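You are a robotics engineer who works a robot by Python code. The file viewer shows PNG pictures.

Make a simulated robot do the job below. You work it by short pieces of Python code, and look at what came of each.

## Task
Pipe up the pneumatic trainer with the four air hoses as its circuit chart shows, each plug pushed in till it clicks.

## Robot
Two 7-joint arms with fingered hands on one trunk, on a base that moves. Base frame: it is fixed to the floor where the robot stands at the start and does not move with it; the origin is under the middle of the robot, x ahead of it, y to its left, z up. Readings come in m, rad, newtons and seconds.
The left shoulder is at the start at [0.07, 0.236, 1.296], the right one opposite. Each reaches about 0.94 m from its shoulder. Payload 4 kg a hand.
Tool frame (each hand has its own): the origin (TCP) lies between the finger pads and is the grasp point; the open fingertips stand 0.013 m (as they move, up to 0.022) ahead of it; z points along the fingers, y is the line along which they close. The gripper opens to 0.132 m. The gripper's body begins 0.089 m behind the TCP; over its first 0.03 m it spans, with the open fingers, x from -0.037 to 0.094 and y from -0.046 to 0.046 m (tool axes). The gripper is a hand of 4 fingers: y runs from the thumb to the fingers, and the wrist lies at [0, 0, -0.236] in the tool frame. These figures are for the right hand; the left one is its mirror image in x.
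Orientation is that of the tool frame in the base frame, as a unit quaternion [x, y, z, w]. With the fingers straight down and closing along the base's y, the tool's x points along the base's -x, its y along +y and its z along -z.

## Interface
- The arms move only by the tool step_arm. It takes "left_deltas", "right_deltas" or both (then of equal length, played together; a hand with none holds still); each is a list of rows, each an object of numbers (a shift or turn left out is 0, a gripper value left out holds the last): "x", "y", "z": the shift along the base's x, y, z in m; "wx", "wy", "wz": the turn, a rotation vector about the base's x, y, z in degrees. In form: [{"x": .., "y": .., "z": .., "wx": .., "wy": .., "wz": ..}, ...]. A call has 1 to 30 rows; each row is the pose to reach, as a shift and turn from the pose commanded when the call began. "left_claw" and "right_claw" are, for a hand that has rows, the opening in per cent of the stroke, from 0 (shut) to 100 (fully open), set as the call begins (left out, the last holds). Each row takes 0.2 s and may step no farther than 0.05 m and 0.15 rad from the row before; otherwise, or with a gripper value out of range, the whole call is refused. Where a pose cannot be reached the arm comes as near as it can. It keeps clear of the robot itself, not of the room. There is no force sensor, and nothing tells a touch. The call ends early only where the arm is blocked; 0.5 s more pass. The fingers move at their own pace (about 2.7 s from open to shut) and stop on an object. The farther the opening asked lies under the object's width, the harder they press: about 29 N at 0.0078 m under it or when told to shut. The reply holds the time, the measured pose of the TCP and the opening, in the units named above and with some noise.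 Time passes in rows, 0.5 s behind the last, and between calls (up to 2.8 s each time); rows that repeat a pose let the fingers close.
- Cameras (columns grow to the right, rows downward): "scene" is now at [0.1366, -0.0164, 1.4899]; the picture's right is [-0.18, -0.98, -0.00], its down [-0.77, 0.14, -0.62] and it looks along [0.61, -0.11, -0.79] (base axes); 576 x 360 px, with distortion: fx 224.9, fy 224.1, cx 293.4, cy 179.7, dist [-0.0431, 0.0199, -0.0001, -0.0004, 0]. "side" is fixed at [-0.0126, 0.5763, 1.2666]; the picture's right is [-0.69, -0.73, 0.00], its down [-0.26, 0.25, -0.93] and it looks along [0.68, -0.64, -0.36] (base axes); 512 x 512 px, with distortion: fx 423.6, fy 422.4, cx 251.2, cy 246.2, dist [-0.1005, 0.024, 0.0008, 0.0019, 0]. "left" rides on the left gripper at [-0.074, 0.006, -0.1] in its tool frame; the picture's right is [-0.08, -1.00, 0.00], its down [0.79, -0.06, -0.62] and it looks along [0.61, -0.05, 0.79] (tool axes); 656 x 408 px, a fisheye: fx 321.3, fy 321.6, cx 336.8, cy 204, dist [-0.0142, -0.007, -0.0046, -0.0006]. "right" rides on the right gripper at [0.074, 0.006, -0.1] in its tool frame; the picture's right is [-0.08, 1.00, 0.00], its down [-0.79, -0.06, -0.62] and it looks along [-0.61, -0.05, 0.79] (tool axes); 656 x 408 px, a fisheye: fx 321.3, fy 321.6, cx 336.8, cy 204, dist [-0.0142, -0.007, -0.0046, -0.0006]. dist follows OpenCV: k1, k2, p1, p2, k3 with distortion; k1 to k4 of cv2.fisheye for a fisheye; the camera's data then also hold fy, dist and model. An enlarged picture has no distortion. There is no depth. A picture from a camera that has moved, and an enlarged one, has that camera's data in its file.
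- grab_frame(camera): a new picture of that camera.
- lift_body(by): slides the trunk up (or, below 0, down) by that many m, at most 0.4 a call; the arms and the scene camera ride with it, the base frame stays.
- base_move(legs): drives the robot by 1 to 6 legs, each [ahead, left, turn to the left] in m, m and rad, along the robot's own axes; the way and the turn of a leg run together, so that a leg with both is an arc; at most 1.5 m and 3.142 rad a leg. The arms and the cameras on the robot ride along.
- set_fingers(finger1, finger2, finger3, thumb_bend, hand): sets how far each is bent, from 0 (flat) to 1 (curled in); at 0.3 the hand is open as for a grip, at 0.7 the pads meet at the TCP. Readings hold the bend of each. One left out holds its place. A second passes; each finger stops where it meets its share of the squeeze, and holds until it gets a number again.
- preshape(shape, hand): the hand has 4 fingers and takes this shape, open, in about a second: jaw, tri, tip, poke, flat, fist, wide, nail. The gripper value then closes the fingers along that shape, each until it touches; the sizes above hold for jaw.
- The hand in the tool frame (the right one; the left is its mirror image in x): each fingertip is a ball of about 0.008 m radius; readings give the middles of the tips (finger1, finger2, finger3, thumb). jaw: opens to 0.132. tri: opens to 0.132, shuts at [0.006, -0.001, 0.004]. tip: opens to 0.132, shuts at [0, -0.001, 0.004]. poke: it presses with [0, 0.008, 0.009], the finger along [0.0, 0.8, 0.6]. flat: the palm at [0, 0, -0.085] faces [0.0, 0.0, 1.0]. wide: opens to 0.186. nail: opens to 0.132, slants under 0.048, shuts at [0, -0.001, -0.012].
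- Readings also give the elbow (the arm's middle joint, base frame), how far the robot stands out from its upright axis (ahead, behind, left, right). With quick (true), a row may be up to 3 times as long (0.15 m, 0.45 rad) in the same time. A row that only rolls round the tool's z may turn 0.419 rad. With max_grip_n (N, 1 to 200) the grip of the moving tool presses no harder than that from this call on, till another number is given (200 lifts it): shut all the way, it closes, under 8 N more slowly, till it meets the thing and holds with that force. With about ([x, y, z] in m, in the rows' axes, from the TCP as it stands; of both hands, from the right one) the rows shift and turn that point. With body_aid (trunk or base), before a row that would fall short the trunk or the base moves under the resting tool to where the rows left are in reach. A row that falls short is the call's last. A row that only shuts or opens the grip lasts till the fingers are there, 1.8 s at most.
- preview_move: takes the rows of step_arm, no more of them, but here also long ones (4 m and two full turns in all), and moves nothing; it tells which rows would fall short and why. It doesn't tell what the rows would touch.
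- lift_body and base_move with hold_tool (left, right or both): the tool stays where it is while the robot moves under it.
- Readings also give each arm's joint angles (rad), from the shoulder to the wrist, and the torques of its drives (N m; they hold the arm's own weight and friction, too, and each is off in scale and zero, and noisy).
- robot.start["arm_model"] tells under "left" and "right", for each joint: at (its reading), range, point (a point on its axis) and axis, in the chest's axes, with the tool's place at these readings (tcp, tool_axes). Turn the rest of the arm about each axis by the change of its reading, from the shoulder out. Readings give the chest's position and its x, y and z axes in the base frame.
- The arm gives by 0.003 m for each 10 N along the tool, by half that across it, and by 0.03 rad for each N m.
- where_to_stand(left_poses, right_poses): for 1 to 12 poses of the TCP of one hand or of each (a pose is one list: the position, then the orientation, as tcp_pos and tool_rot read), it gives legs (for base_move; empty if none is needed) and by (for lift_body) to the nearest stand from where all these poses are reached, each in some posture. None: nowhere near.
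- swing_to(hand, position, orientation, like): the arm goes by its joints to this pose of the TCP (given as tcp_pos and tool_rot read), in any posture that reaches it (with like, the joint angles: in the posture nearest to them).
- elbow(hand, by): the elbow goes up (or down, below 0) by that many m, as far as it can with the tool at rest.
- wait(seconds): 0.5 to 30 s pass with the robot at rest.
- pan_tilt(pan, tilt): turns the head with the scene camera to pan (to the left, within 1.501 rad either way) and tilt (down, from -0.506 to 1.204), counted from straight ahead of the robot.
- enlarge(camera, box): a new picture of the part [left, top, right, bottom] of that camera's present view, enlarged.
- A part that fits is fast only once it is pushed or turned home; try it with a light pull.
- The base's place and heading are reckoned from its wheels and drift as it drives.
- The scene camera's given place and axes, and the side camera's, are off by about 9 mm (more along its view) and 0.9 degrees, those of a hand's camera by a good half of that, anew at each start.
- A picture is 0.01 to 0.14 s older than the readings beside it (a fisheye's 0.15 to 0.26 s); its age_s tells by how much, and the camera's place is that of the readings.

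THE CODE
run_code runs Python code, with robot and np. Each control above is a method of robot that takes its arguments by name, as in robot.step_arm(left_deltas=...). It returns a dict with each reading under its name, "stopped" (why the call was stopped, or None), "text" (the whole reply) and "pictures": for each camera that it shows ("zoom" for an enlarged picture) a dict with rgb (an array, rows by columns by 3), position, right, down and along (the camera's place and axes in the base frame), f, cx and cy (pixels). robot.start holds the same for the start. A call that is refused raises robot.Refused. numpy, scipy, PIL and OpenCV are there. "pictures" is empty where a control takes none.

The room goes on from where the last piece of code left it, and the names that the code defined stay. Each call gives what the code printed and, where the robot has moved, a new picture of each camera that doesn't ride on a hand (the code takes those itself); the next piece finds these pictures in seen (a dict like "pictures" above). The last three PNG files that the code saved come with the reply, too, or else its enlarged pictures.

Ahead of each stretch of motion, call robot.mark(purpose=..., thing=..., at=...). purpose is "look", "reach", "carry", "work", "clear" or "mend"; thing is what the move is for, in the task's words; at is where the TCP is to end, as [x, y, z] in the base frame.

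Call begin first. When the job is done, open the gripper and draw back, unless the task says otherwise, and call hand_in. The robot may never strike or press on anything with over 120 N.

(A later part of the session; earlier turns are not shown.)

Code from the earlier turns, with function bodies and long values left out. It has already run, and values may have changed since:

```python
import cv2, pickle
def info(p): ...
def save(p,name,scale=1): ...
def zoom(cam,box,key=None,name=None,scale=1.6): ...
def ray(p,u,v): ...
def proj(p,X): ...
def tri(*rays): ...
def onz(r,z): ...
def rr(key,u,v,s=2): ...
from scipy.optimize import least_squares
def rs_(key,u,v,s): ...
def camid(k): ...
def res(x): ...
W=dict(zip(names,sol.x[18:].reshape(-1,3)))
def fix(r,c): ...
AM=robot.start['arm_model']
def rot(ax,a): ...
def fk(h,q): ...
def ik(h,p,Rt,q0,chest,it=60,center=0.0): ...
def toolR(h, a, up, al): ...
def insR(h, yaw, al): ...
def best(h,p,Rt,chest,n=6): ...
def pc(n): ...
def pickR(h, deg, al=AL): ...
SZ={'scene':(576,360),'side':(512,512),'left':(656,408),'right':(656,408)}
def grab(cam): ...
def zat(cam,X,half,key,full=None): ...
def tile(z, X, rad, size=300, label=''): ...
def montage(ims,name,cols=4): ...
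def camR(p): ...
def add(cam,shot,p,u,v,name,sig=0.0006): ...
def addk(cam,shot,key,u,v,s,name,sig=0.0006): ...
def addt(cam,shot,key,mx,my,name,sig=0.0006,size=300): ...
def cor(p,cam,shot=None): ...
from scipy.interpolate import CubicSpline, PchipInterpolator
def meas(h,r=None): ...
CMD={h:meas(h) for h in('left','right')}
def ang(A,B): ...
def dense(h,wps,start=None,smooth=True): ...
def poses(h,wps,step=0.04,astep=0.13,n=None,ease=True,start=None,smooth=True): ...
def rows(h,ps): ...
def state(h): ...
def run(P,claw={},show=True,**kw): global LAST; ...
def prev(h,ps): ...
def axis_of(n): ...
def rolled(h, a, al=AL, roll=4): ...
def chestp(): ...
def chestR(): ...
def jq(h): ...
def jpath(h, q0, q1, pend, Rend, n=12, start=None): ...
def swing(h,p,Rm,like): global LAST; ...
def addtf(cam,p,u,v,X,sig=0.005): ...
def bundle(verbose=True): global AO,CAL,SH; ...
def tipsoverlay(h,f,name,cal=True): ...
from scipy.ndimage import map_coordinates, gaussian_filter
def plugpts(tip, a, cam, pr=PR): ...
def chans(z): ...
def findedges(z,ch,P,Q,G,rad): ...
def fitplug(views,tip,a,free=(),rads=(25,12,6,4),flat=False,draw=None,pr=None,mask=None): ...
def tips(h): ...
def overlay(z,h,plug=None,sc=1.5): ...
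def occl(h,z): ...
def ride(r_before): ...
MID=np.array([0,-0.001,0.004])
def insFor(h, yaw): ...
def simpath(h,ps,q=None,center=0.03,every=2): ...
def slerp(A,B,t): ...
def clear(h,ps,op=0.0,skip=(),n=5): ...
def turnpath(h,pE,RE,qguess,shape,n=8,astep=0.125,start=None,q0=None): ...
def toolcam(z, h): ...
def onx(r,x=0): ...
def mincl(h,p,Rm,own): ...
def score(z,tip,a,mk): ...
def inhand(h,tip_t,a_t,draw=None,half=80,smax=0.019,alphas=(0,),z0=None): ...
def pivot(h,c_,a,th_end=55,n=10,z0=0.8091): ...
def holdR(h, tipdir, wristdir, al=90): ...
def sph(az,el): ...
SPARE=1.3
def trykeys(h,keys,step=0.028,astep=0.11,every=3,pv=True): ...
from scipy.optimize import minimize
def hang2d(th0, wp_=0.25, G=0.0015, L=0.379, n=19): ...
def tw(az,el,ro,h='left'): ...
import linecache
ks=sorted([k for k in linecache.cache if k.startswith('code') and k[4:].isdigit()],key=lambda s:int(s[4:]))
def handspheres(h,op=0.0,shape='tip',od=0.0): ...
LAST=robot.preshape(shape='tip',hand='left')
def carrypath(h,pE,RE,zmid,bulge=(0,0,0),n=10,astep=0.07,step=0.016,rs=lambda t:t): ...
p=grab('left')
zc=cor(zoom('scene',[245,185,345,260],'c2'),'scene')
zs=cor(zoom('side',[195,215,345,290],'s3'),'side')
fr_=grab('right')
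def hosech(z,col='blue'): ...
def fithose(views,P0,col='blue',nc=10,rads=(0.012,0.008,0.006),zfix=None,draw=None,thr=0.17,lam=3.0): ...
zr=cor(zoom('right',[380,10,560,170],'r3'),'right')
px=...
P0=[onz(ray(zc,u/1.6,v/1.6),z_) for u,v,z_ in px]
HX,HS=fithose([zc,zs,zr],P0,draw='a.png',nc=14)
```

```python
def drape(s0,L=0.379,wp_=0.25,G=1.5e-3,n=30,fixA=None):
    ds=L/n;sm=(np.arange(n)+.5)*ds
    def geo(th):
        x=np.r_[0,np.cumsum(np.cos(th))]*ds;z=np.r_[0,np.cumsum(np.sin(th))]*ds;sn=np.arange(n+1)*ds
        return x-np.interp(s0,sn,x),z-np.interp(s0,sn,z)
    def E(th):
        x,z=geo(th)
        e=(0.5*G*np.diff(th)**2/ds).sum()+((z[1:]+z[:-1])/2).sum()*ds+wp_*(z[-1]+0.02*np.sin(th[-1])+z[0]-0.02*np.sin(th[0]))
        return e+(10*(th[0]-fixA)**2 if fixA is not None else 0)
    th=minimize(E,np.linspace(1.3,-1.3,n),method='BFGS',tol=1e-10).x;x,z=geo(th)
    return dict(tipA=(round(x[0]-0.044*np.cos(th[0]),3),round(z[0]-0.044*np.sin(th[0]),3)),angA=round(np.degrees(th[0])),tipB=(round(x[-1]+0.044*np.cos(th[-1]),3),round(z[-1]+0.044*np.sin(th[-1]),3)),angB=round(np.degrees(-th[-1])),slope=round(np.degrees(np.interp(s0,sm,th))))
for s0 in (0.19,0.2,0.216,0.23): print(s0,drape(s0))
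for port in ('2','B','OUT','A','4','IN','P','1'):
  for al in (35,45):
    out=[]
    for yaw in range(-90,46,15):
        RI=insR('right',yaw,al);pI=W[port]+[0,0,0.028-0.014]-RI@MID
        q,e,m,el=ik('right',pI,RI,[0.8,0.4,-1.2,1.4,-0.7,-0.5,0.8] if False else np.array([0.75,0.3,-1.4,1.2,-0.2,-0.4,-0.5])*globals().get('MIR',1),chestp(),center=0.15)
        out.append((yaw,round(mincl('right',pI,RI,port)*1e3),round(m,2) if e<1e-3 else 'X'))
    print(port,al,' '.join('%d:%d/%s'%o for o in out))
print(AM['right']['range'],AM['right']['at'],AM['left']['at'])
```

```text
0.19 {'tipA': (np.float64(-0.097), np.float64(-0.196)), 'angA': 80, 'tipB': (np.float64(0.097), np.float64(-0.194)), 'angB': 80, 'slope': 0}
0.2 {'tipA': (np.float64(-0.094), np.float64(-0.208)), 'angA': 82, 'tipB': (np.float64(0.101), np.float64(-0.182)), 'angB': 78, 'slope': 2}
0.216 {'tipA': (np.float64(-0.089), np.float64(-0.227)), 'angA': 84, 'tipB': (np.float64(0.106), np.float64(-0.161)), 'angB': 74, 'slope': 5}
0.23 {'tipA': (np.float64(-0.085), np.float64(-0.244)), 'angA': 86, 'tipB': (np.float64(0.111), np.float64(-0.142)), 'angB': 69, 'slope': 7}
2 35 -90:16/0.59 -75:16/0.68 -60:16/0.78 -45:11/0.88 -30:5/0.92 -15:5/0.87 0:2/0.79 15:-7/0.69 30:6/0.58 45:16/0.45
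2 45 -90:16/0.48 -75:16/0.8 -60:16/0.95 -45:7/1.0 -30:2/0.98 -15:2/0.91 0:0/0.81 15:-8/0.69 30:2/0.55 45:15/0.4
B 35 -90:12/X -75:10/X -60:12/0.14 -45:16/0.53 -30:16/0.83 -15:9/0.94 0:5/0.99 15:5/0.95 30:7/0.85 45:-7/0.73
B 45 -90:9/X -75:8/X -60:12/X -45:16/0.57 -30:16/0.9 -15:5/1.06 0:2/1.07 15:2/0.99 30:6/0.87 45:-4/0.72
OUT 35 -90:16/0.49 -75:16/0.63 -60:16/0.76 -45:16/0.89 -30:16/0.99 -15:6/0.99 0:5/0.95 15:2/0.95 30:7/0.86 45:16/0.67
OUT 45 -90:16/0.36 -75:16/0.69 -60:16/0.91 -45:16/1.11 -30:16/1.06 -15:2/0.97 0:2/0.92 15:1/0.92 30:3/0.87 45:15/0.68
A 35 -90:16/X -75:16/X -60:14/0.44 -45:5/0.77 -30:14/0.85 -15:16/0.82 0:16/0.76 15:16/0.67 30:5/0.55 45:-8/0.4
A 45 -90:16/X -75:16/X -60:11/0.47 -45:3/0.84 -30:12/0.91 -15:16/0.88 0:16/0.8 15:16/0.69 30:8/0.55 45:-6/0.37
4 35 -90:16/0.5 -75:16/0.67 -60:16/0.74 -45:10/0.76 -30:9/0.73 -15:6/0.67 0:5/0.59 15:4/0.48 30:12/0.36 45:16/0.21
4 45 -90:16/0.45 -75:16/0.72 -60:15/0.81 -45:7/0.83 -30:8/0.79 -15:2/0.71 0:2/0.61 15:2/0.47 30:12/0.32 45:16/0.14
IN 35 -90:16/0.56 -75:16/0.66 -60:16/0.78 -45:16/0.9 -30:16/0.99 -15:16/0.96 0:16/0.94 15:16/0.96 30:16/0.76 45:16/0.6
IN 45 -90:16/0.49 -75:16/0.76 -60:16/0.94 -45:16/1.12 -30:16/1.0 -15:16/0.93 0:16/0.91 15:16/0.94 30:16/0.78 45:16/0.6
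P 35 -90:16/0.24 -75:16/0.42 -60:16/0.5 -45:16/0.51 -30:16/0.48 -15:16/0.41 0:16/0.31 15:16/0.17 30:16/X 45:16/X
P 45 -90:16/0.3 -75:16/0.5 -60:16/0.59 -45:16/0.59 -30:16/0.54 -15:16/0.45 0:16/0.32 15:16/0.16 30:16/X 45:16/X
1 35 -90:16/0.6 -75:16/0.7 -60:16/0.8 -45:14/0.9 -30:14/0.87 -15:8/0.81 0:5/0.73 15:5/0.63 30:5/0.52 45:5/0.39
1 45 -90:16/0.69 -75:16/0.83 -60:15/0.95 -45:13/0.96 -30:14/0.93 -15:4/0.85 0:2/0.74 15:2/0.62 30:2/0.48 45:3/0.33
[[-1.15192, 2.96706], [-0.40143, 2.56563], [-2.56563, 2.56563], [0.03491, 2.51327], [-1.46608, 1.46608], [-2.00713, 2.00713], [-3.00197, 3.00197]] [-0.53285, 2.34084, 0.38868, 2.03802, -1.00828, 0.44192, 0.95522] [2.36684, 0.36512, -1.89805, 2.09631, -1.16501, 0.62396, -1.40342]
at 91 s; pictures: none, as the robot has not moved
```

```python
def hangR(h,head,al=90,roll=0):
    # head: heading (deg) of the hose on the camera's side; roll>0 lowers the fingers' side
    a=sph(head,0);Rm=toolR(h,a,[0,0,1],al);Rr=rot(a,np.radians(abs(roll)))
    if ((Rr@Rm)[2,1]>0)==(roll>0): Rr=Rr.T
    return Rr@Rm
qL=jq('left')
for cz in (1.44,1.37):
  ch=chestp()*[1,1,0]+[0,0,cz]
  print('chest',cz)
  for nm,P_,hd in (('pick',[0.750,-0.265,0.838],57),('hang',[0.857,-0.312,1.10],111),('arch',[0.87,-0.343,1.01],111),('OA',[0.86,-0.37,1.09],52)):
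    out=[]
    for al in (90,105,120):
      for ro in (0,15,30):
        q,e,m,el=ik('left',P_,hangR('left',hd,al,ro),qL,ch,center=0.15)
        out.append('%d/%d:%s'%(al,ro,('%.2f'%m) if e<1e-3 else 'X'))
    print(nm,' '.join(out))
```

```text
chest 1.44
pick 90/0:X 90/15:0.28 90/30:0.49 105/0:X 105/15:0.34 105/30:0.56 120/0:X 120/15:0.28 120/30:0.53
hang 90/0:X 90/15:X 90/30:X 105/0:X 105/15:0.14 105/30:0.20 120/0:0.36 120/15:0.42 120/30:0.44
arch 90/0:X 90/15:X 90/30:X 105/0:X 105/15:X 105/30:0.09 120/0:0.09 120/15:0.26 120/30:0.32
OA 90/0:X 90/15:X 90/30:0.15 105/0:X 105/15:X 105/30:0.21 120/0:X 120/15:X 120/30:0.18
chest 1.37
pick 90/0:0.06 90/15:0.35 90/30:0.55 105/0:0.08 105/15:0.44 105/30:0.64 120/0:0.15 120/15:0.46 120/30:0.65
hang 90/0:X 90/15:X 90/30:X 105/0:0.02 105/15:0.14 105/30:0.18 120/0:0.38 120/15:0.40 120/30:0.40
arch 90/0:X 90/15:X 90/30:X 105/0:X 105/15:0.01 105/30:0.10 120/0:0.17 120/15:0.29 120/30:0.34
OA 90/0:X 90/15:X 90/30:0.16 105/0:X 105/15:X 105/30:0.24 120/0:X 120/15:X 120/30:0.24
at 91 s; pictures: none, as the robot has not moved
```

```python
for cy in (-0.15,-0.25):
  ch=np.array([0.2,cy,1.44]);print('chest',ch)
  for nm,P_,hd in (('pick',[0.750,-0.265,0.838],57),('hang',[0.857,-0.312,1.10],111),('arch',[0.87,-0.343,1.01],111),('OA',[0.86,-0.37,1.09],52),('OAarch',[0.86,-0.37,1.01],52),('4IN',[0.81,-0.27,1.09],84)):
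    out=[]
    for al in (90,110,125):
      for ro in (20,35,50,65):
        q,e,m,el=ik('left',P_,hangR('left',hd,al,ro),qL,ch,center=0.15)
        out.append('%d/%d:%s'%(al,ro,('%.2f'%m) if e<1e-3 else 'X'))
    print(nm,' '.join(out))
print(LAST['stands out'],LAST['trunk travel left (down, up)'])
```

```text
chest [ 0.2  -0.15  1.44]
pick 90/20:0.36 90/35:0.53 90/50:0.59 90/65:0.55 110/20:0.43 110/35:0.60 110/50:0.67 110/65:0.64 125/20:0.33 125/35:0.54 125/50:0.61 125/65:0.58
hang 90/20:X 90/35:X 90/50:0.05 90/65:0.04 110/20:0.26 110/35:0.29 110/50:0.33 110/65:0.29 125/20:0.49 125/35:0.52 125/50:0.54 125/65:0.47
arch 90/20:X 90/35:X 90/50:X 90/65:X 110/20:0.11 110/35:0.19 110/50:0.20 110/65:0.12 125/20:0.35 125/35:0.39 125/50:0.38 125/65:0.30
OA 90/20:X 90/35:0.24 90/50:0.42 90/65:0.50 110/20:X 110/35:0.31 110/50:0.49 110/65:0.57 125/20:X 125/35:0.24 125/50:0.43 125/65:0.52
OAarch 90/20:X 90/35:0.20 90/50:0.38 90/65:0.43 110/20:X 110/35:0.22 110/50:0.42 110/65:0.48 125/20:X 125/35:0.08 125/50:0.30 125/65:0.38
4IN 90/20:0.23 90/35:0.22 90/50:0.46 90/65:0.45 110/20:0.42 110/35:0.53 110/50:0.73 110/65:0.74 125/20:0.55 125/35:0.74 125/50:0.82 125/65:0.80
chest [ 0.2  -0.25  1.44]
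pick 90/20:0.65 90/35:0.79 90/50:0.84 90/65:0.79 110/20:0.69 110/35:0.84 110/50:0.89 110/65:0.86 125/20:0.60 125/35:0.76 125/50:0.82 125/65:0.79
hang 90/20:0.11 90/35:0.08 90/50:0.31 90/65:0.33 110/20:0.34 110/35:0.34 110/50:0.61 110/65:0.55 125/20:0.54 125/35:0.76 125/50:0.81 125/65:0.74
arch 90/20:0.10 90/35:0.17 90/50:0.21 90/65:0.16 110/20:0.43 110/35:0.49 110/50:0.50 110/65:0.41 125/20:0.62 125/35:0.66 125/50:0.66 125/65:0.59
OA 90/20:0.30 90/35:0.51 90/50:0.70 90/65:0.78 110/20:0.35 110/35:0.60 110/50:0.75 110/65:0.83 125/20:0.29 125/35:0.54 125/50:0.69 125/65:0.77
OAarch 90/20:0.26 90/35:0.51 90/50:0.66 90/65:0.71 110/20:0.25 110/35:0.55 110/50:0.69 110/65:0.74 125/20:0.20 125/35:0.43 125/50:0.60 125/65:0.66
4IN 90/20:0.28 90/35:0.28 90/50:0.46 90/65:0.55 110/20:0.43 110/35:0.55 110/50:0.63 110/65:0.62 125/20:0.54 125/35:0.73 125/50:0.69 125/65:0.68
[0.643, 0.288, 0.426, 0.563] [-0.92, 0.02]
at 91 s; pictures: none, as the robot has not moved
```

```python
c_=np.array([np.interp(0.215,HS,HX[:,i]) for i in range(3)]);print(c_)
RK=hangR('left',58,102,13);pK=c_+[0,0,-0.012]-RK@MID
psK=poses('left',[(np.array([0.765,-0.17,0.935]),slerp(CMD['left'][1],RK,0.7)),(pK-RK[:,2]*0.045,RK),(pK,RK)],step=0.035)
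print(len(psK));q_=simpath('left',psK,every=3);clear('left',psK,op=0.01)
robot.mark(purpose='mend',thing='first blue hose, its middle',at=[float(v) for v in pK])
prev('left',psK)
```

```text
[ 0.7504 -0.2642  0.8489]
10
0 [ 1.07  0.4  -1.38  1.36 -1.22 -0.57 -0.66] e 0.0 m 0.24 [0.56 0.19 1.29]
3 [ 1.11  0.3  -1.47  1.31 -1.12 -0.42 -0.96] e 0.0 m 0.34 [0.57 0.16 1.29]
6 [ 1.1   0.11 -1.55  1.12 -1.02 -0.31 -1.23] e 0.0 m 0.45 [0.58 0.09 1.28]
9 [ 1.01 -0.09 -1.62  0.73 -0.88 -0.19 -1.47] e 0.0 m 0.31 [0.56 0.02 1.26]
left clear: [('table', 5, 'f1', 9), ('board', 8, 'f2', 9), ('valve', 13, 'th', 8), ('port2', 42, 'th', 9), ('port1', 45, 'cam', 9)]
every row is in reach
left fingertips at the last pose, as now bent (base frame): [[0.679, -0.189, 0.823], [0.745, -0.261, 0.835], [0.653, -0.226, 0.832], [0.759, -0.269, 0.84]]
at 91 s; pictures: scene, side
```

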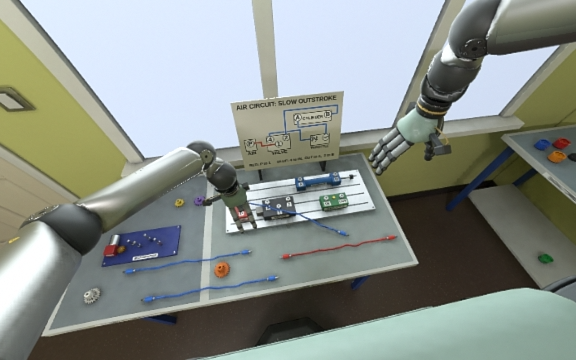

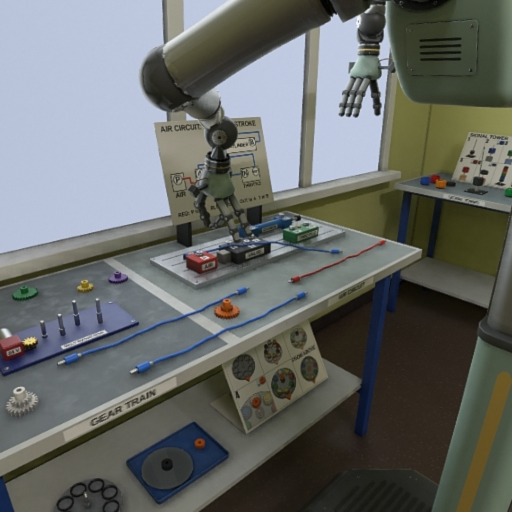

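```python
run({'left':psK},{'left':22});tips('left')
zl=cor(zat('left',c_,90,'lk'),'left');save(overlay(zl,'left'),'a.png')
zs=cor(zat('side',c_,26,'sk'),'side');save(overlay(zs,'left'),'b.png')
```

```text
left tcp [ 0.7497 -0.2634  0.84  ] err mm [ 0.4 -0.9 -0.4] rot err [-0.01  0.22 -0.01] w 0.0277 
  q [1.0, -0.072, -1.581, 0.752, -0.888, -0.22, -1.494] elbow [0.5567, 0.0285, 1.2555] 
  tq [18.65, -4.32, 4.94, 3.36, 0.5, 0.07, 0.04] chest [0.2006, -0.1511, 1.4402]
tool [[-0.0232, 0.1017, -0.0128], [0.0007, 0.0214, 0.0056], [0.0229, 0.1021, -0.0118], [0.0002, -0.0239, 0.0043]] [0.02, 0.61, 0.01, 0.62]
base [[0.6776, -0.1885, 0.8249], [0.732, -0.2546, 0.8301], [0.6516, -0.2256, 0.8333], [0.7697, -0.2772, 0.8412]]
at 94 s; pictures: scene, side, a.png, b.png
```

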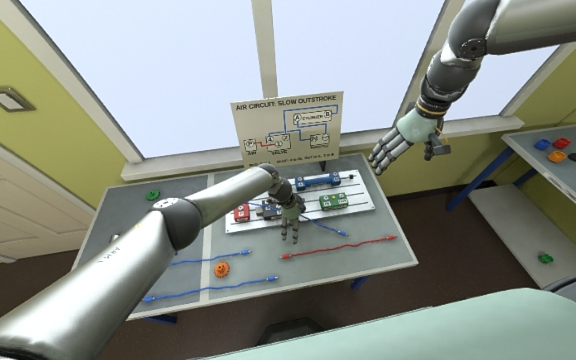

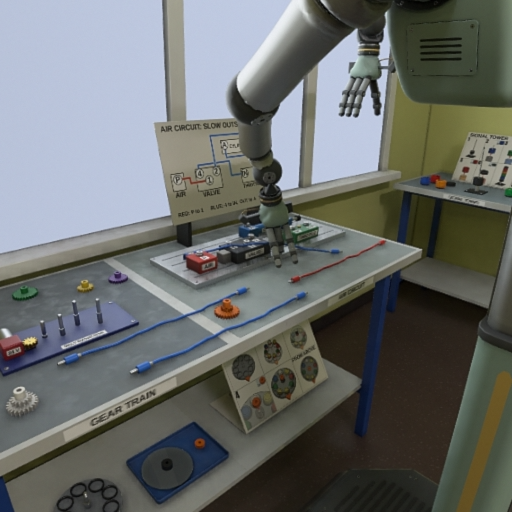

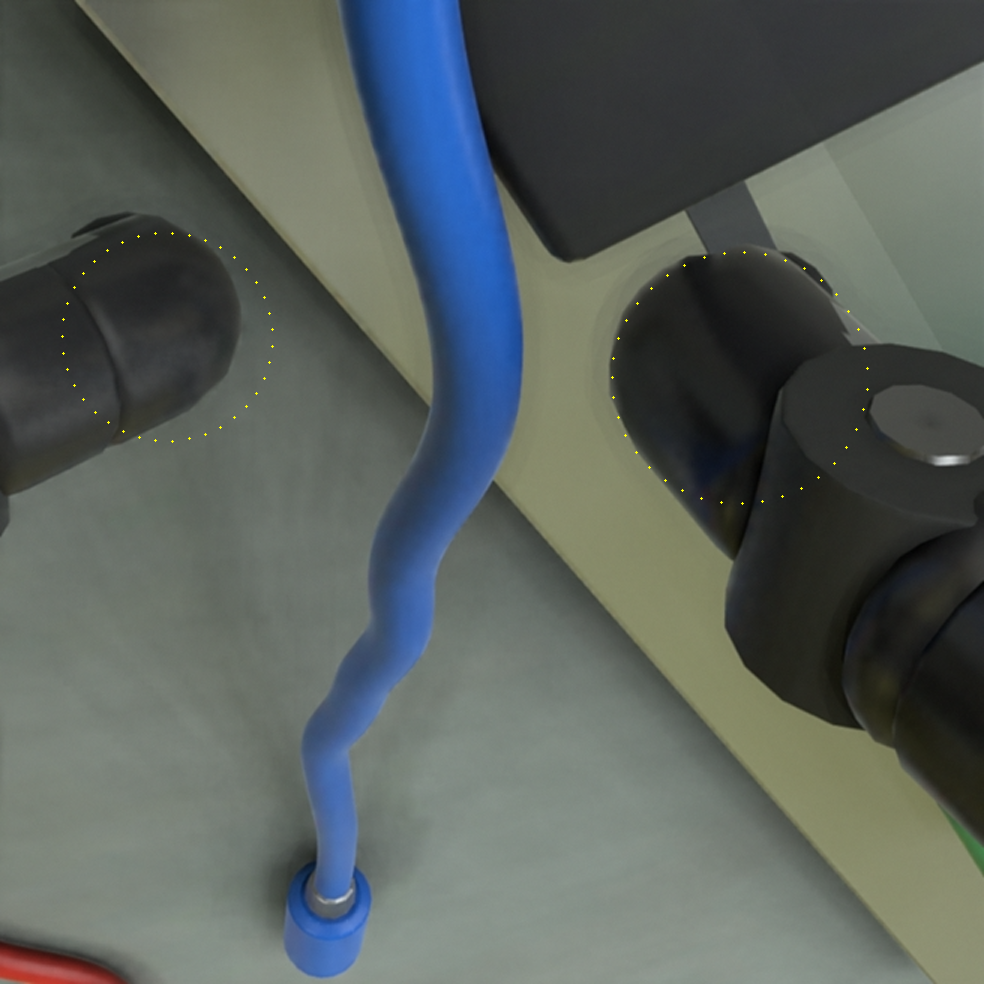

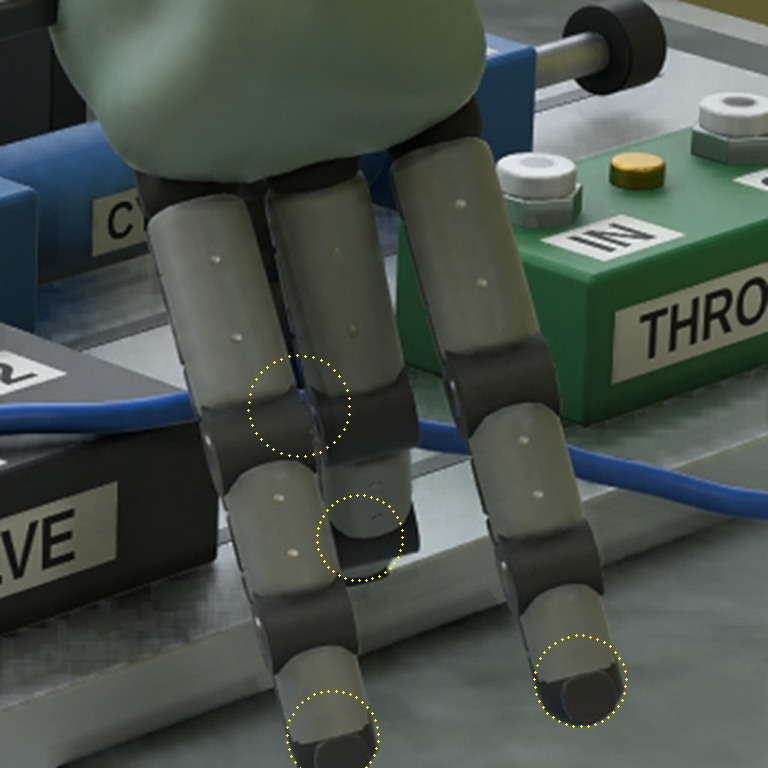

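```python
RH=hangR('left',111,120,35);pHg=np.array([0.855,-0.308,1.125])
robot.mark(purpose='carry',thing='first blue hose',at=[float(v) for v in pHg])
ps=[(pK,RK)]*3+poses('left',[(pK+[0.004,0.004,0.09],slerp(RK,RH,0.08))],n=6)
run({'left':ps},{'left':0});tips('left')
p_,R_=meas('left')
zl=cor(zat('left',p_,120,'lk'),'left');save(overlay(zl,'left'),'a.png')
save(zoom('side',[170,160,360,320]),'b.png',2)
```

```text
left tcp [ 0.7527 -0.258   0.9305] err mm [-0.6  0.5  0.1] rot err [ 0.07 -0.07  0.31] w 0.0002 
  q [1.082, 0.086, -1.473, 1.14, -1.037, -0.368, -1.248] elbow [0.5723, 0.0839, 1.278] 
  tq [19.12, -3.76, 7.13, 3.23, 0.64, 0.04, -0.1] chest [0.2006, -0.1508, 1.4402]
tool [[-0.0235, 0.0778, 0.0027], [-0.0012, 0.0072, 0.0061], [0.023, 0.0775, 0.0039], [0.0, -0.0031, 0.0029]] [0.26, 0.7, 0.27, 0.7]
base [[0.6987, -0.2039, 0.9027], [0.7479, -0.2556, 0.9226], [0.6755, -0.2433, 0.9112], [0.7557, -0.2603, 0.9286]]
at 97 s; pictures: scene, side, a.png, b.png
```

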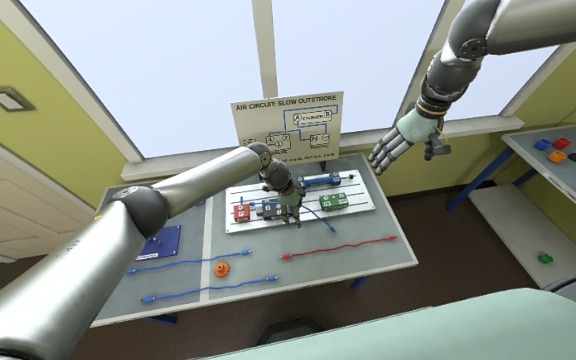

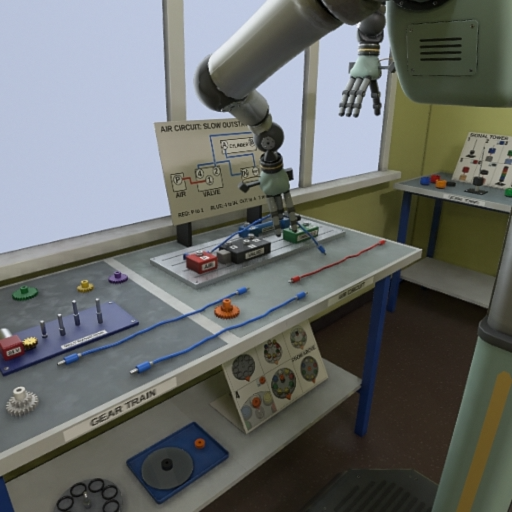

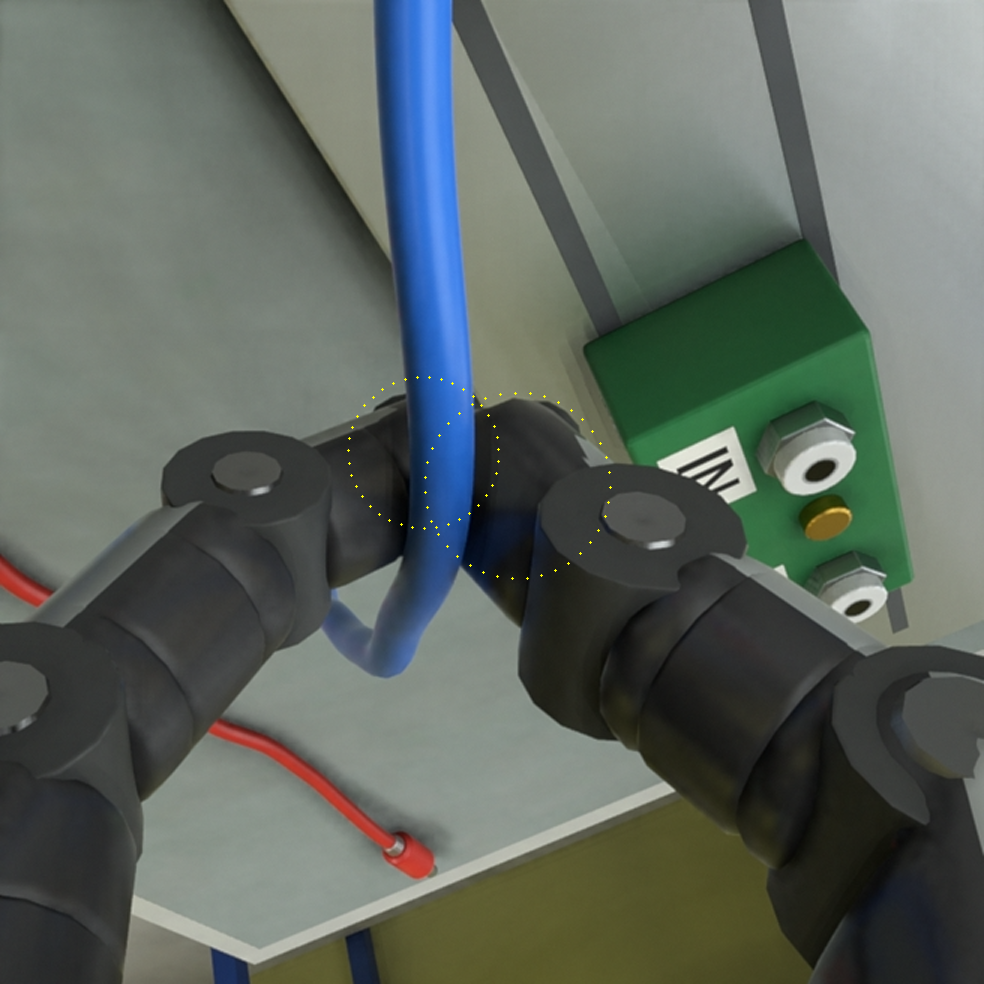

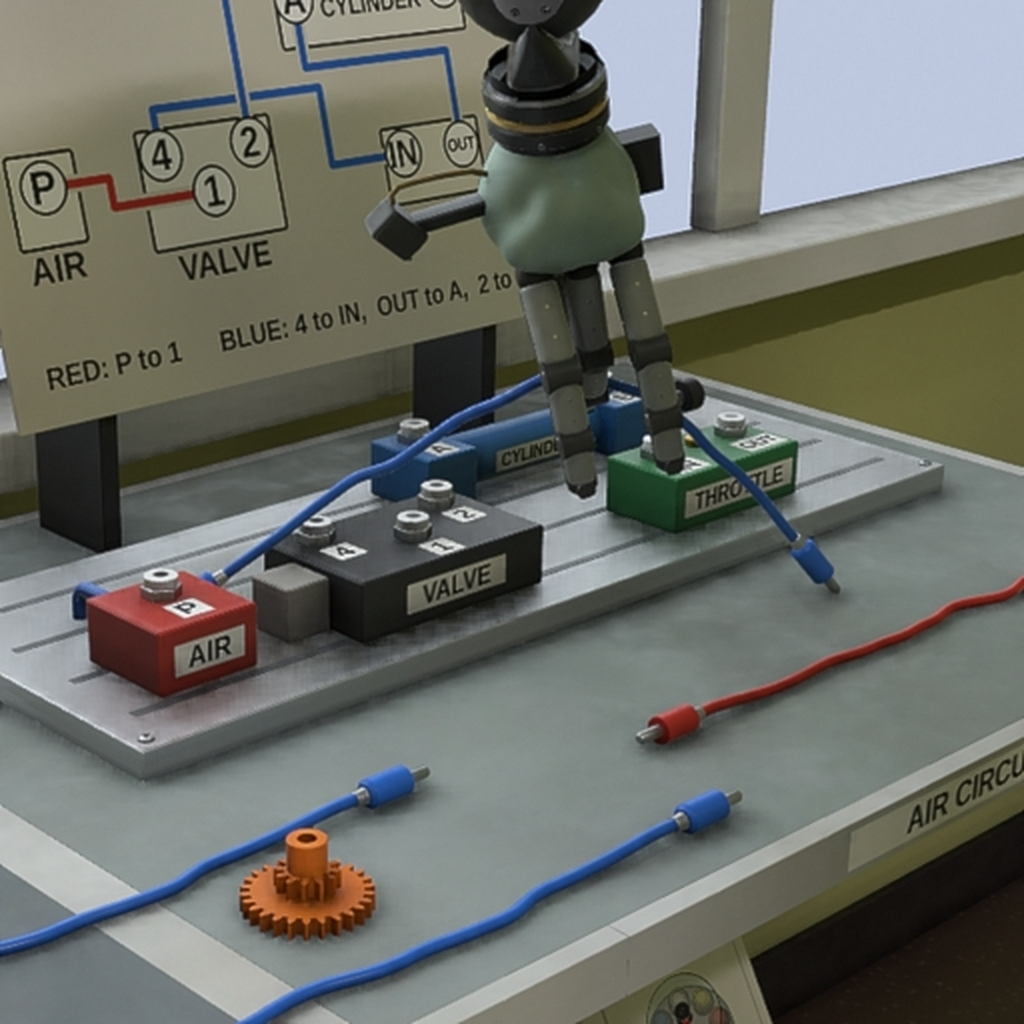

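```python
ps=poses('left',[(np.array([0.79,-0.25,1.07]),slerp(CMD['left'][1],RH,0.3)),(np.array([0.825,-0.275,1.125]),slerp(CMD['left'][1],RH,0.65)),(pHg,RH)],step=0.025,astep=0.09)
print(len(ps));q_=simpath('left',ps,every=4)
run({'left':ps});tips('left')
save(zoom('side',[170,130,370,300]),'b.png',2)
save(zoom('scene',[235,120,365,245]),'a.png',1.8)
```

```text
14
0 [ 1.09  0.09 -1.47  1.16 -1.05 -0.37 -1.23] e 0.0 m 0.42 [0.58 0.09 1.28]
4 [ 1.2   0.18 -1.4   1.38 -1.13 -0.42 -0.96] e 0.0 m 0.33 [0.59 0.12 1.32]
8 [ 1.31  0.18 -1.38  1.47 -1.12 -0.54 -0.66] e 0.0 m 0.35 [0.6  0.12 1.36]
12 [ 1.28  0.08 -1.43  1.4  -0.94 -0.8  -0.49] e 0.0 m 0.48 [0.6  0.08 1.34]
13 [ 1.27  0.06 -1.43  1.38 -0.91 -0.83 -0.48] e 0.0 m 0.46 [0.6  0.08 1.34]
left tcp [ 0.8543 -0.3074  1.1247] err mm [-0.7  0.6 -0.3] rot err [ 0.21  0.14 -0.06] w 0.0002 
  q [1.201, 0.066, -1.328, 1.398, -0.929, -0.899, -0.569] elbow [0.592, 0.079, 1.3194] 
  tq [19.7, -4.02, 8.56, 3.81, 1.17, -0.25, -0.05] chest [0.2007, -0.151, 1.4402]
tool [[-0.0235, 0.0778, 0.0027], [-0.0012, 0.0072, 0.0061], [0.0223, 0.0767, 0.0035], [0.0, -0.0031, 0.0029]] [0.26, 0.7, 0.27, 0.7]
base [[0.7954, -0.3093, 1.0687], [0.8526, -0.3101, 1.1157], [0.7987, -0.3511, 1.0873], [0.8585, -0.3073, 1.1244]]
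at 102 s; pictures: scene, side, b.png, a.png
```

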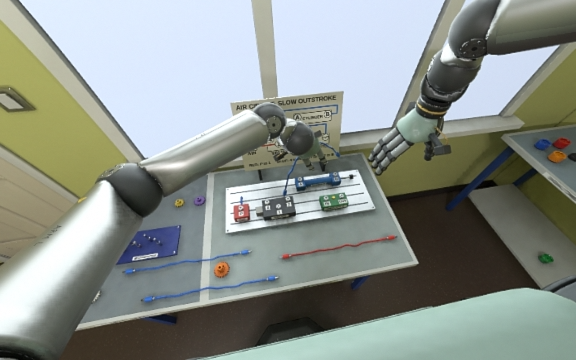

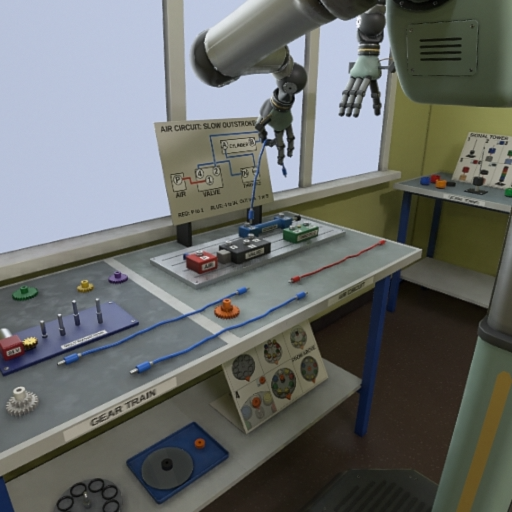

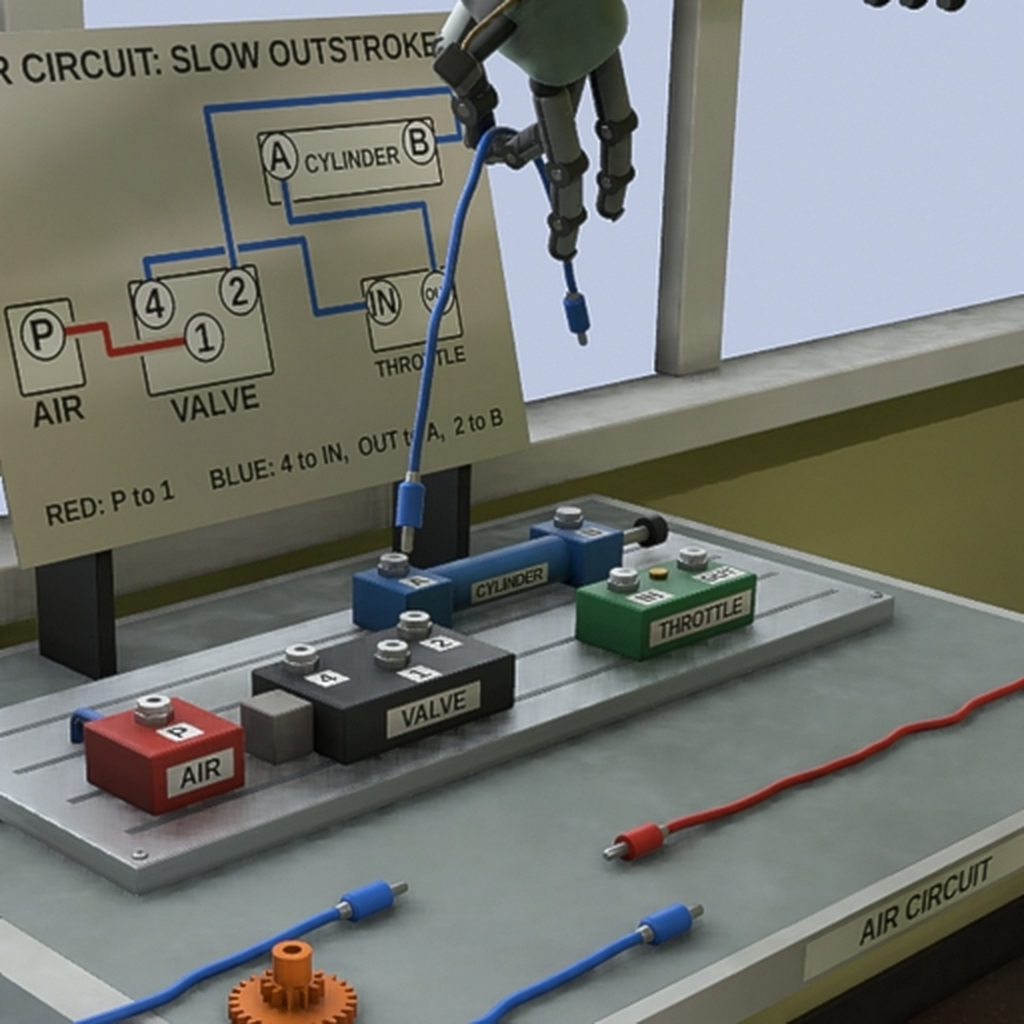

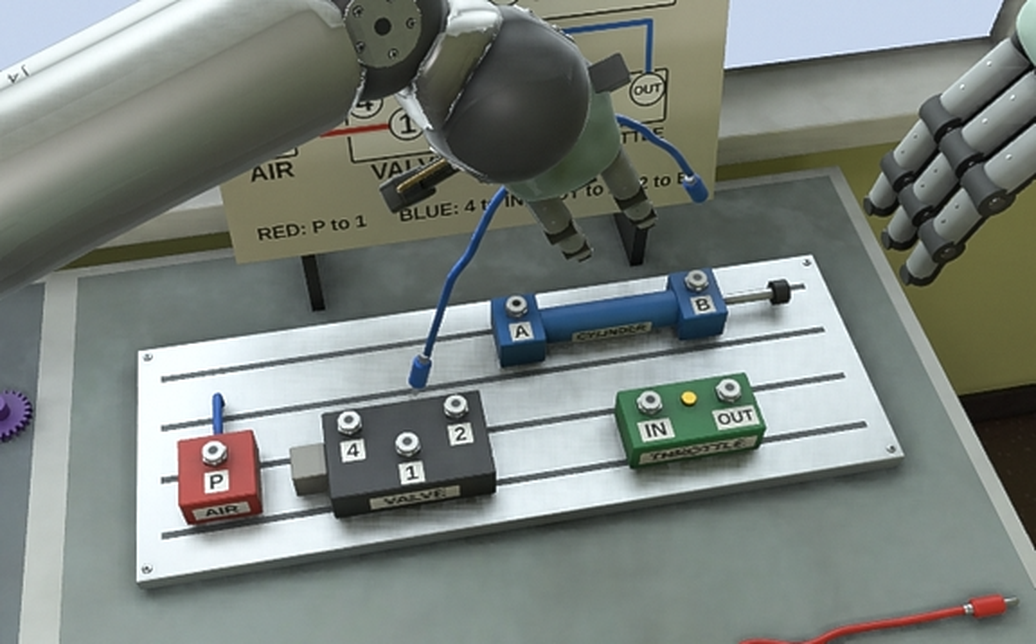

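```python
zs0=cor(zoom('side',[170,130,370,300]),'side');zc0=cor(zoom('scene',[235,120,365,245]),'scene')
t_,e=tri(ray(zs0,406/2,551/2),ray(zc0,414/1.8,396/1.8));f_,e2=tri(ray(zs0,413/2,472/2),ray(zc0,424/1.8,352/1.8));print(t_,e,f_,e2,np.linalg.norm(t_-f_))
tB,e=tri(ray(zs0,584/2,346/2),ray(zc0,704/1.8,206/1.8));fB,e2=tri(ray(zs0,572/2,286/2),ray(zc0,690/1.8,172/1.8));print(tB,e,fB,e2)
def sq(z,n=512):
    q=dict(z);im=np.zeros((max(n,576),max(n,576),3),np.uint8);return q
def fit2(tip,a,cams=('side','scene'),draw='a.png',rads=(25,12,6,4),mask=None,dist=0.045):
    V=[]
    for c in cams:
        f=grab(c);fc=cor(f,c);X=tip-a/np.linalg.norm(a)*0.022;u,v=proj(fc,X);half=max(int(dist*f['f']/np.linalg.norm(X-f['position'])),14)
        w,h=SZ[c];u=min(max(u,half),w-half);v=min(max(v,half),h-half)
        V.append(cor(zoom(c,[round(u-half),round(v-half),round(u+half),round(v+half)]),c))
    tp,aa,_,e=fitplug(V,tip,a,rads=rads,mask=mask)
    ims=[]
    for z in V:
        im=z['rgb'].copy()
        for u in proj(z,plugpts(tp,aa,z)[0]): cv2.circle(im,tuple(u.round().astype(int).tolist()),1,(0,255,0),-1)
        ims.append(cv2.resize(im,(600,600),interpolation=cv2.INTER_CUBIC))
    if draw: save(np.hstack(ims),draw)
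    print('tip',tp,'axis',aa,'res',round(e,2));return tp,aa
tA,aA=fit2(t_,t_-f_)
tA,aA=fit2(tA,aA)
```

```text
[ 0.8023 -0.1959  0.9141] [0.002406668950187271, 0.002406668950187175] [ 0.8103 -0.2073  0.9557] [0.003205713732881363, 0.0032057137328814363] 0.04392427145275761
[ 0.8912 -0.4382  0.9798] [0.000992997643544264, 0.0009929976435439178] [ 0.8895 -0.4214  1.021 ] [0.001991053117423611, 0.0019910531174235145]
tip [ 0.8054 -0.1947  0.9143] axis [-0.1717  0.234  -0.957 ] res 0.05
tip [ 0.8195 -0.1972  0.897 ] axis [-0.1139  0.2407 -0.9639] res 0.01
at 111 s; pictures: a.png
```

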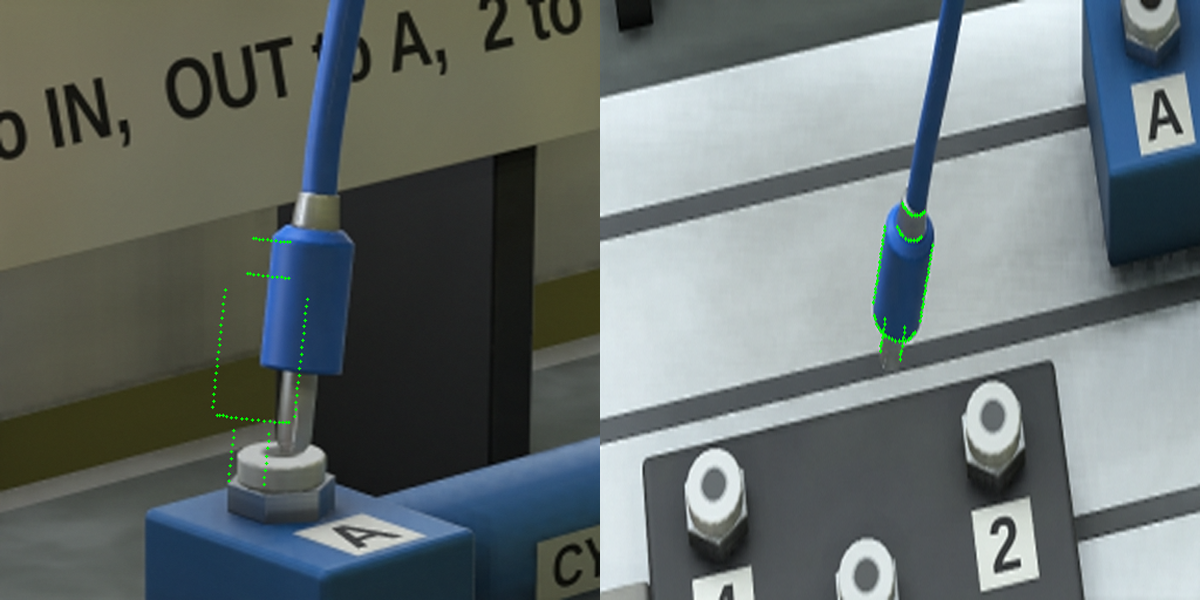

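```python
def grabR(h,a,yaw,al):
    y=np.radians(yaw);return toolR(h,a,[-np.cos(y),np.sin(y),0],al)
aA=np.array([-0.16,0.24,-0.957]);aA/=np.linalg.norm(aA);tA=np.array([0.805,-0.196,0.914])
RGr=grabR('right',aA,-60,42);cA=tA-aA*0.027;pGr=cA-RGr@MID
pPre=pGr-RGr[:,2]*0.05+[-0.01,-0.015,0.0]
qg=np.array([0.75,0.3,-1.4,1.2,-0.2,-0.4,-0.5])
q1,e,m,el=ik('right',pPre,RGr,qg,chestp(),center=0.15);print(pPre,q1.round(2),e,m,el)
q0=jq('right');print(LAST['right_elbow'],LAST['left_elbow'])
psS=[]
for t in np.linspace(0,1,11):
    p_,R_,P_,A_=fk('right',q0+(q1-q0)*t);psS.append((p_+chestp(),R_));print(round(t,1),(p_+chestp()).round(3),R_[:,2].round(2),(P_[3]+chestp()).round(2))
clear('right',psS,op=0.06)
```

```text
[ 0.7859 -0.2571  0.9741] [ 0.83  0.78 -1.23  1.42 -0.67  0.22 -0.52] 1.8295383855059866e-06 0.793680284650948 [ 0.4718 -0.6093  1.2694]
[0.415, -0.6261, 1.6418] [0.592, 0.079, 1.3194]
0.0 [ 0.659 -0.505  1.216] [ 0. -0. -1.] [ 0.42 -0.63  1.64]
0.1 [ 0.67  -0.559  1.217] [ 0.1   0.09 -0.99] [ 0.37 -0.67  1.62]
0.2 [ 0.673 -0.601  1.203] [ 0.19  0.17 -0.97] [ 0.34 -0.7   1.58]
0.3 [ 0.674 -0.625  1.174] [ 0.26  0.26 -0.93] [ 0.31 -0.72  1.54]
0.4 [ 0.679 -0.628  1.135] [ 0.32  0.34 -0.88] [ 0.3  -0.73  1.48]
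0.5 [ 0.69  -0.607  1.091] [ 0.36  0.43 -0.83] [ 0.3  -0.73  1.43]
0.6 [ 0.707 -0.564  1.048] [ 0.38  0.51 -0.77] [ 0.31 -0.73  1.38]
0.7 [ 0.729 -0.502  1.013] [ 0.37  0.59 -0.72] [ 0.34 -0.71  1.33]
0.8 [ 0.752 -0.425  0.989] [ 0.34  0.66 -0.67] [ 0.38 -0.68  1.3 ]
0.9 [ 0.772 -0.341  0.977] [ 0.29  0.71 -0.64] [ 0.42 -0.65  1.28]
1.0 [ 0.786 -0.257  0.974] [ 0.23  0.74 -0.63] [ 0.47 -0.61  1.27]
right clear: [('portIN', 74, 'th', 9), ('portOUT', 82, 'th', 8), ('thr', 85, 'th', 9), ('portA', 93, 'th', 10), ('port2', 95, 'th', 10)]
at 111 s; pictures: none, as the robot has not moved
```

```python
HSP={}
def body(h,p,Rm,el=None,op=0.0):
    key=(h,round(op,4),SPARE)
    if key not in HSP: HSP[key]=handspheres(h,op)[0]
    A=HSP[key];X=np.c_[p+A[:,:3]@Rm.T,A[:,3]]
    if el is not None:
        w=p-Rm[:,2]*0.236;X=np.r_[X,np.c_[w+np.outer(np.linspace(0.15,1,7),el-w),np.linspace(0.05,0.06,7)]]
    return X
def gap(A,B): return (np.linalg.norm(A[:,None,:3]-B[None,:,:3],axis=2)-A[:,None,3]-B[None,:,3]).min()
def drapeX(s0,L=0.379,wp_=0.25,G=1.5e-3,n=30):
    ds=L/n
    def geo(th):
        x=np.r_[0,np.cumsum(np.cos(th))]*ds;z=np.r_[0,np.cumsum(np.sin(th))]*ds;sn=np.arange(n+1)*ds
        return x-np.interp(s0,sn,x),z-np.interp(s0,sn,z)
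    def E(th):
        x,z=geo(th);return (0.5*G*np.diff(th)**2/ds).sum()+((z[1:]+z[:-1])/2).sum()*ds+wp_*(z[-1]+0.02*np.sin(th[-1])+z[0]-0.02*np.sin(th[0]))
    th=minimize(E,np.linspace(1.3,-1.3,n),method='BFGS',tol=1e-10).x;x,z=geo(th)
    return np.r_[x,x[-1]+np.array([.015,.03,.044])*np.cos(th[-1])],np.r_[z,z[-1]+np.array([.015,.03,.044])*np.sin(th[-1])]
dx,dz=drapeX(0.215)
qR0=np.array([0.75,0.3,-1.4,1.2,-0.2,-0.4,-0.5]);res_=[]
H2={}
for hd in (111,125,135):
  for al2,ro in ((120,35),(125,15),(130,0)):
    R2=hangR('left',hd,al2,ro);hp=W['2']-sph(hd,0)*0.085+[0,0,-0.014+0.215]
    q,e,m,el=ik('left',hp,R2,jq('left'),chestp(),center=0.15)
    if e<1e-3: H2[hd,al2,ro]=(body('left',hp,R2,el),m,np.c_[hp+[0,0,0.012]-np.outer(dx[3:],sph(hd,0))+np.outer(dz[3:],[0,0,1]),np.full(len(dx)-3,0.005)])
for yaw in range(-90,76,15):
  for al in (35,45,55):
    RI=insR('right',yaw,al);pI=W['2']+[0,0,0.027-0.014]-RI@MID
    q,e,m,el=ik('right',pI,RI,qR0,chestp(),center=0.15)
    if e>1e-3: continue
    c=mincl('right',pI,RI,'2');B1=body('right',pI,RI,el)
    if c<0.008: continue
    print(yaw,al,'cl',round(c*1e3),'m',round(m,2),'|',' '.join('%s:%d/%d'%('_'.join(map(str,k)),gap(B1,v[0])*1e3,gap(B1,v[2])*1e3) for k,v in H2.items() if k[0]!=125))
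print({k:round(v[1],2) for k,v in H2.items()})
```

```text
-90 35 cl 15 m 0.58 | 111_120_35:-20/-8 111_125_15:-20/-8 111_130_0:-23/-8 135_120_35:-42/12 135_125_15:-45/12 135_130_0:-45/12
-90 45 cl 15 m 0.48 | 111_120_35:-18/3 111_125_15:-7/3 111_130_0:-9/3 135_120_35:-20/30 135_125_15:-22/30 135_130_0:-12/30
-75 35 cl 15 m 0.68 | 111_120_35:-36/12 111_125_15:-48/12 111_130_0:-56/12 135_120_35:-24/15 135_125_15:-28/15 135_130_0:-23/15
-75 45 cl 15 m 0.8 | 111_120_35:-33/29 111_125_15:-26/29 111_130_0:-15/29 135_120_35:-4/32 135_125_15:-7/32 135_130_0:0/32
-60 35 cl 15 m 0.78 | 111_120_35:-38/13 111_125_15:-43/13 111_130_0:-31/13 135_120_35:-7/18 135_125_15:-5/18 135_130_0:0/18
-60 45 cl 15 m 0.96 | 111_120_35:-11/31 111_125_15:-15/31 111_130_0:-5/31 135_120_35:12/35 135_125_15:13/35 135_130_0:18/35
-60 55 cl 13 m 0.98 | 111_120_35:7/40 111_125_15:16/40 111_130_0:26/40 135_120_35:28/40 135_125_15:37/40 135_130_0:44/40
-45 35 cl 10 m 0.88 | 111_120_35:-18/16 111_125_15:-18/16 111_130_0:-14/16 135_120_35:9/21 135_125_15:15/21 135_130_0:19/21
45 35 cl 15 m 0.45 | 111_120_35:23/32 111_125_15:24/32 111_130_0:24/32 135_120_35:35/34 135_125_15:29/34 135_130_0:22/34
45 45 cl 14 m 0.4 | 111_120_35:54/40 111_125_15:64/40 111_130_0:62/40 135_120_35:55/41 135_125_15:66/41 135_130_0:61/41
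60 35 cl 15 m 0.31 | 111_120_35:20/34 111_125_15:26/34 111_130_0:22/34 135_120_35:23/34 135_125_15:28/34 135_130_0:25/34
60 45 cl 15 m 0.23 | 111_120_35:28/41 111_125_15:58/41 111_130_0:58/41 135_120_35:27/42 135_125_15:60/42 135_130_0:56/42
75 35 cl 15 m 0.15 | 111_120_35:-15/35 111_125_15:18/35 111_130_0:17/35 135_120_35:-14/32 135_125_15:21/32 135_130_0:20/32
{(111, 120, 35): np.float64(0.47), (111, 125, 15): np.float64(0.49), (111, 130, 0): np.float64(0.49), (125, 120, 35): np.float64(0.37), (125, 125, 15): np.float64(0.44), (125, 130, 0): np.float64(0.5), (135, 120, 35): np.float64(0.3), (135, 125, 15): np.float64(0.41), (135, 130, 0): np.float64(0.49)}
at 111 s; pictures: none, as the robot has not moved
```

```python
hd=120;RH2=hangR('left',hd,128,3);pH2=W['2']-sph(hd,0)*0.112;pH2[2]=1.100
q2,e,m,el2=ik('left',pH2,RH2,jq('left'),chestp(),center=0.15);print(pH2,q2.round(2),e,m)
dx,dz=drapeX(0.215,G=2.6e-3);print(dx[0],dz[0],dx[-1],dz[-1])
def hoseB(hp,hd,i0=3): return np.c_[hp+[0,0,0.012]-np.outer(dx[i0:],sph(hd,0))+np.outer(dz[i0:],[0,0,1]),np.full(len(dx)-i0,0.005)]
aA=sph(hd+8,-75);tA=W['2']+[0,0,0.026]
for yaw,al in ((-60,52),(-55,52),(-60,48)):
  RGr=grabR('right',aA,yaw,al);pGr=tA-aA*0.027-RGr@MID
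  RI=insR('right',yaw,al);pI=W['2']+[0,0,0.013]-RI@MID
  for nm,p_,R_,hp in (('grasp',pGr,RGr,pH2),('ins',pI,RI,pH2+sph(hd,0)*0.02-[0,0,0.035])):
    q,e,m,el=ik('right',p_,R_,qR0,chestp(),center=0.15);B1=body('right',p_,R_,el)
    print(yaw,al,nm,round(m,2),'env',round(mincl('right',p_,R_,'2')*1e3),'hand',round(gap(B1,body('left',hp,RH2,el2))*1e3),'hose',round(gap(B1,hoseB(hp,hd))*1e3))
RGr=grabR('right',aA,-60,52);pGr=tA-aA*0.027-RGr@MID
pPre=pGr+np.array([-0.045,-0.06,0.035])
q1,e,m,el=ik('right',pPre,RGr,qg,chestp(),center=0.15);print(pPre,q1.round(2))
psS=[]
for t in np.linspace(0,1,11):
    p_,R_,P_,A_=fk('right',q0+(q1-q0)*t);psS.append((p_+chestp(),R_));B1=body('right',p_+chestp(),R_,P_[3]+chestp(),op=0.06)
    print(round(t,1),(p_+chestp()).round(3),round(gap(B1,body('left',pH2,RH2,el2))*1e3),round(gap(B1,hoseB(pH2,hd,0))*1e3))
clear('right',psS,op=0.06)
```

```text
[ 0.8814 -0.3259  1.1   ] [ 1.22 -0.   -1.22  0.98 -0.94 -0.35 -0.42] 1.7912420886891647e-05 0.4010714984020607
-0.10939446361092185 -0.1709565909011396 0.14100496600645213 -0.13744159479324497
-60 52 grasp 0.97 env 42 hand 29 hose 42
-60 52 ins 0.98 env 14 hand 20 hose 47
-55 52 grasp 1.01 env 48 hand 29 hose 42
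-55 52 ins 1.0 env 11 hand 25 hose 46
-60 48 grasp 0.9 env 50 hand 16 hose 39
-60 48 ins 0.98 env 15 hand 8 hose 44
[ 0.7826 -0.2971  0.9515] [ 0.72  0.84 -1.23  1.36 -0.49  0.39 -0.62]
0.0 [ 0.659 -0.505  1.216] 150 230
0.1 [ 0.671 -0.555  1.215] 171 246
0.2 [ 0.676 -0.595  1.202] 192 264
0.3 [ 0.678 -0.62   1.175] 202 274
0.4 [ 0.683 -0.627  1.137] 199 272
0.5 [ 0.692 -0.614  1.093] 181 256
0.6 [ 0.707 -0.579  1.049] 151 230
0.7 [ 0.726 -0.526  1.01 ] 120 202
0.8 [ 0.747 -0.458  0.98 ] 87 160
0.9 [ 0.767 -0.379  0.96 ] 81 114
1.0 [ 0.783 -0.297  0.952] 44 87
right clear: [('portOUT', 60, 'th', 9), ('portIN', 66, 'th', 9), ('thr', 70, 'th', 9), ('cyl', 77, 'th', 10), ('portA', 83, 'th', 10)]
at 111 s; pictures: none, as the robot has not moved
```

```python
robot.mark(purpose='carry',thing='first blue hose',at=[float(v) for v in pH2])
run({'left':poses('left',[(pH2,RH2)],n=10)})
robot.mark(purpose='reach',thing='first blue hose, plug for port 2',at=[float(v) for v in pGr])
LAST=robot.preshape(shape='tip',hand='right')
swing('right',pPre,RGr,q1)
save(grab('right'),'c.png',1.5)
save(zoom('side',[170,130,370,300]),'b.png',2)
save(zoom('scene',[235,120,365,245]),'a.png',1.8)
```

```text
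left tcp [ 0.8806 -0.325   1.1003] err mm [-0.8  0.9  0.3] rot err [-0.15  0.1  -0.08] w 0.0002 
  q [1.147, -0.01, -1.066, 1.0, -0.99, -0.468, -0.52] elbow [0.5875, 0.0543, 1.3134] 
  tq [21.42, -3.08, 7.27, 5.75, 1.07, 0.24, -0.01] chest [0.201, -0.1511, 1.4402]
None 120.2
right tcp [ 0.7831 -0.297   0.9512] err mm [ 0.5  0.1 -0.3] rot err [-0.04  0.18  0.14] w 0.1317 
  q [0.707, 0.846, -1.199, 1.374, -0.504, 0.377, -0.627] elbow [0.4351, -0.6267, 1.2571] 
  tq [15.62, 7.55, 8.51, 4.89, 1.01, 0.63, -0.14] chest [0.2005, -0.1509, 1.4411]
at 121 s; pictures: scene, side, c.png, b.png, a.png
```

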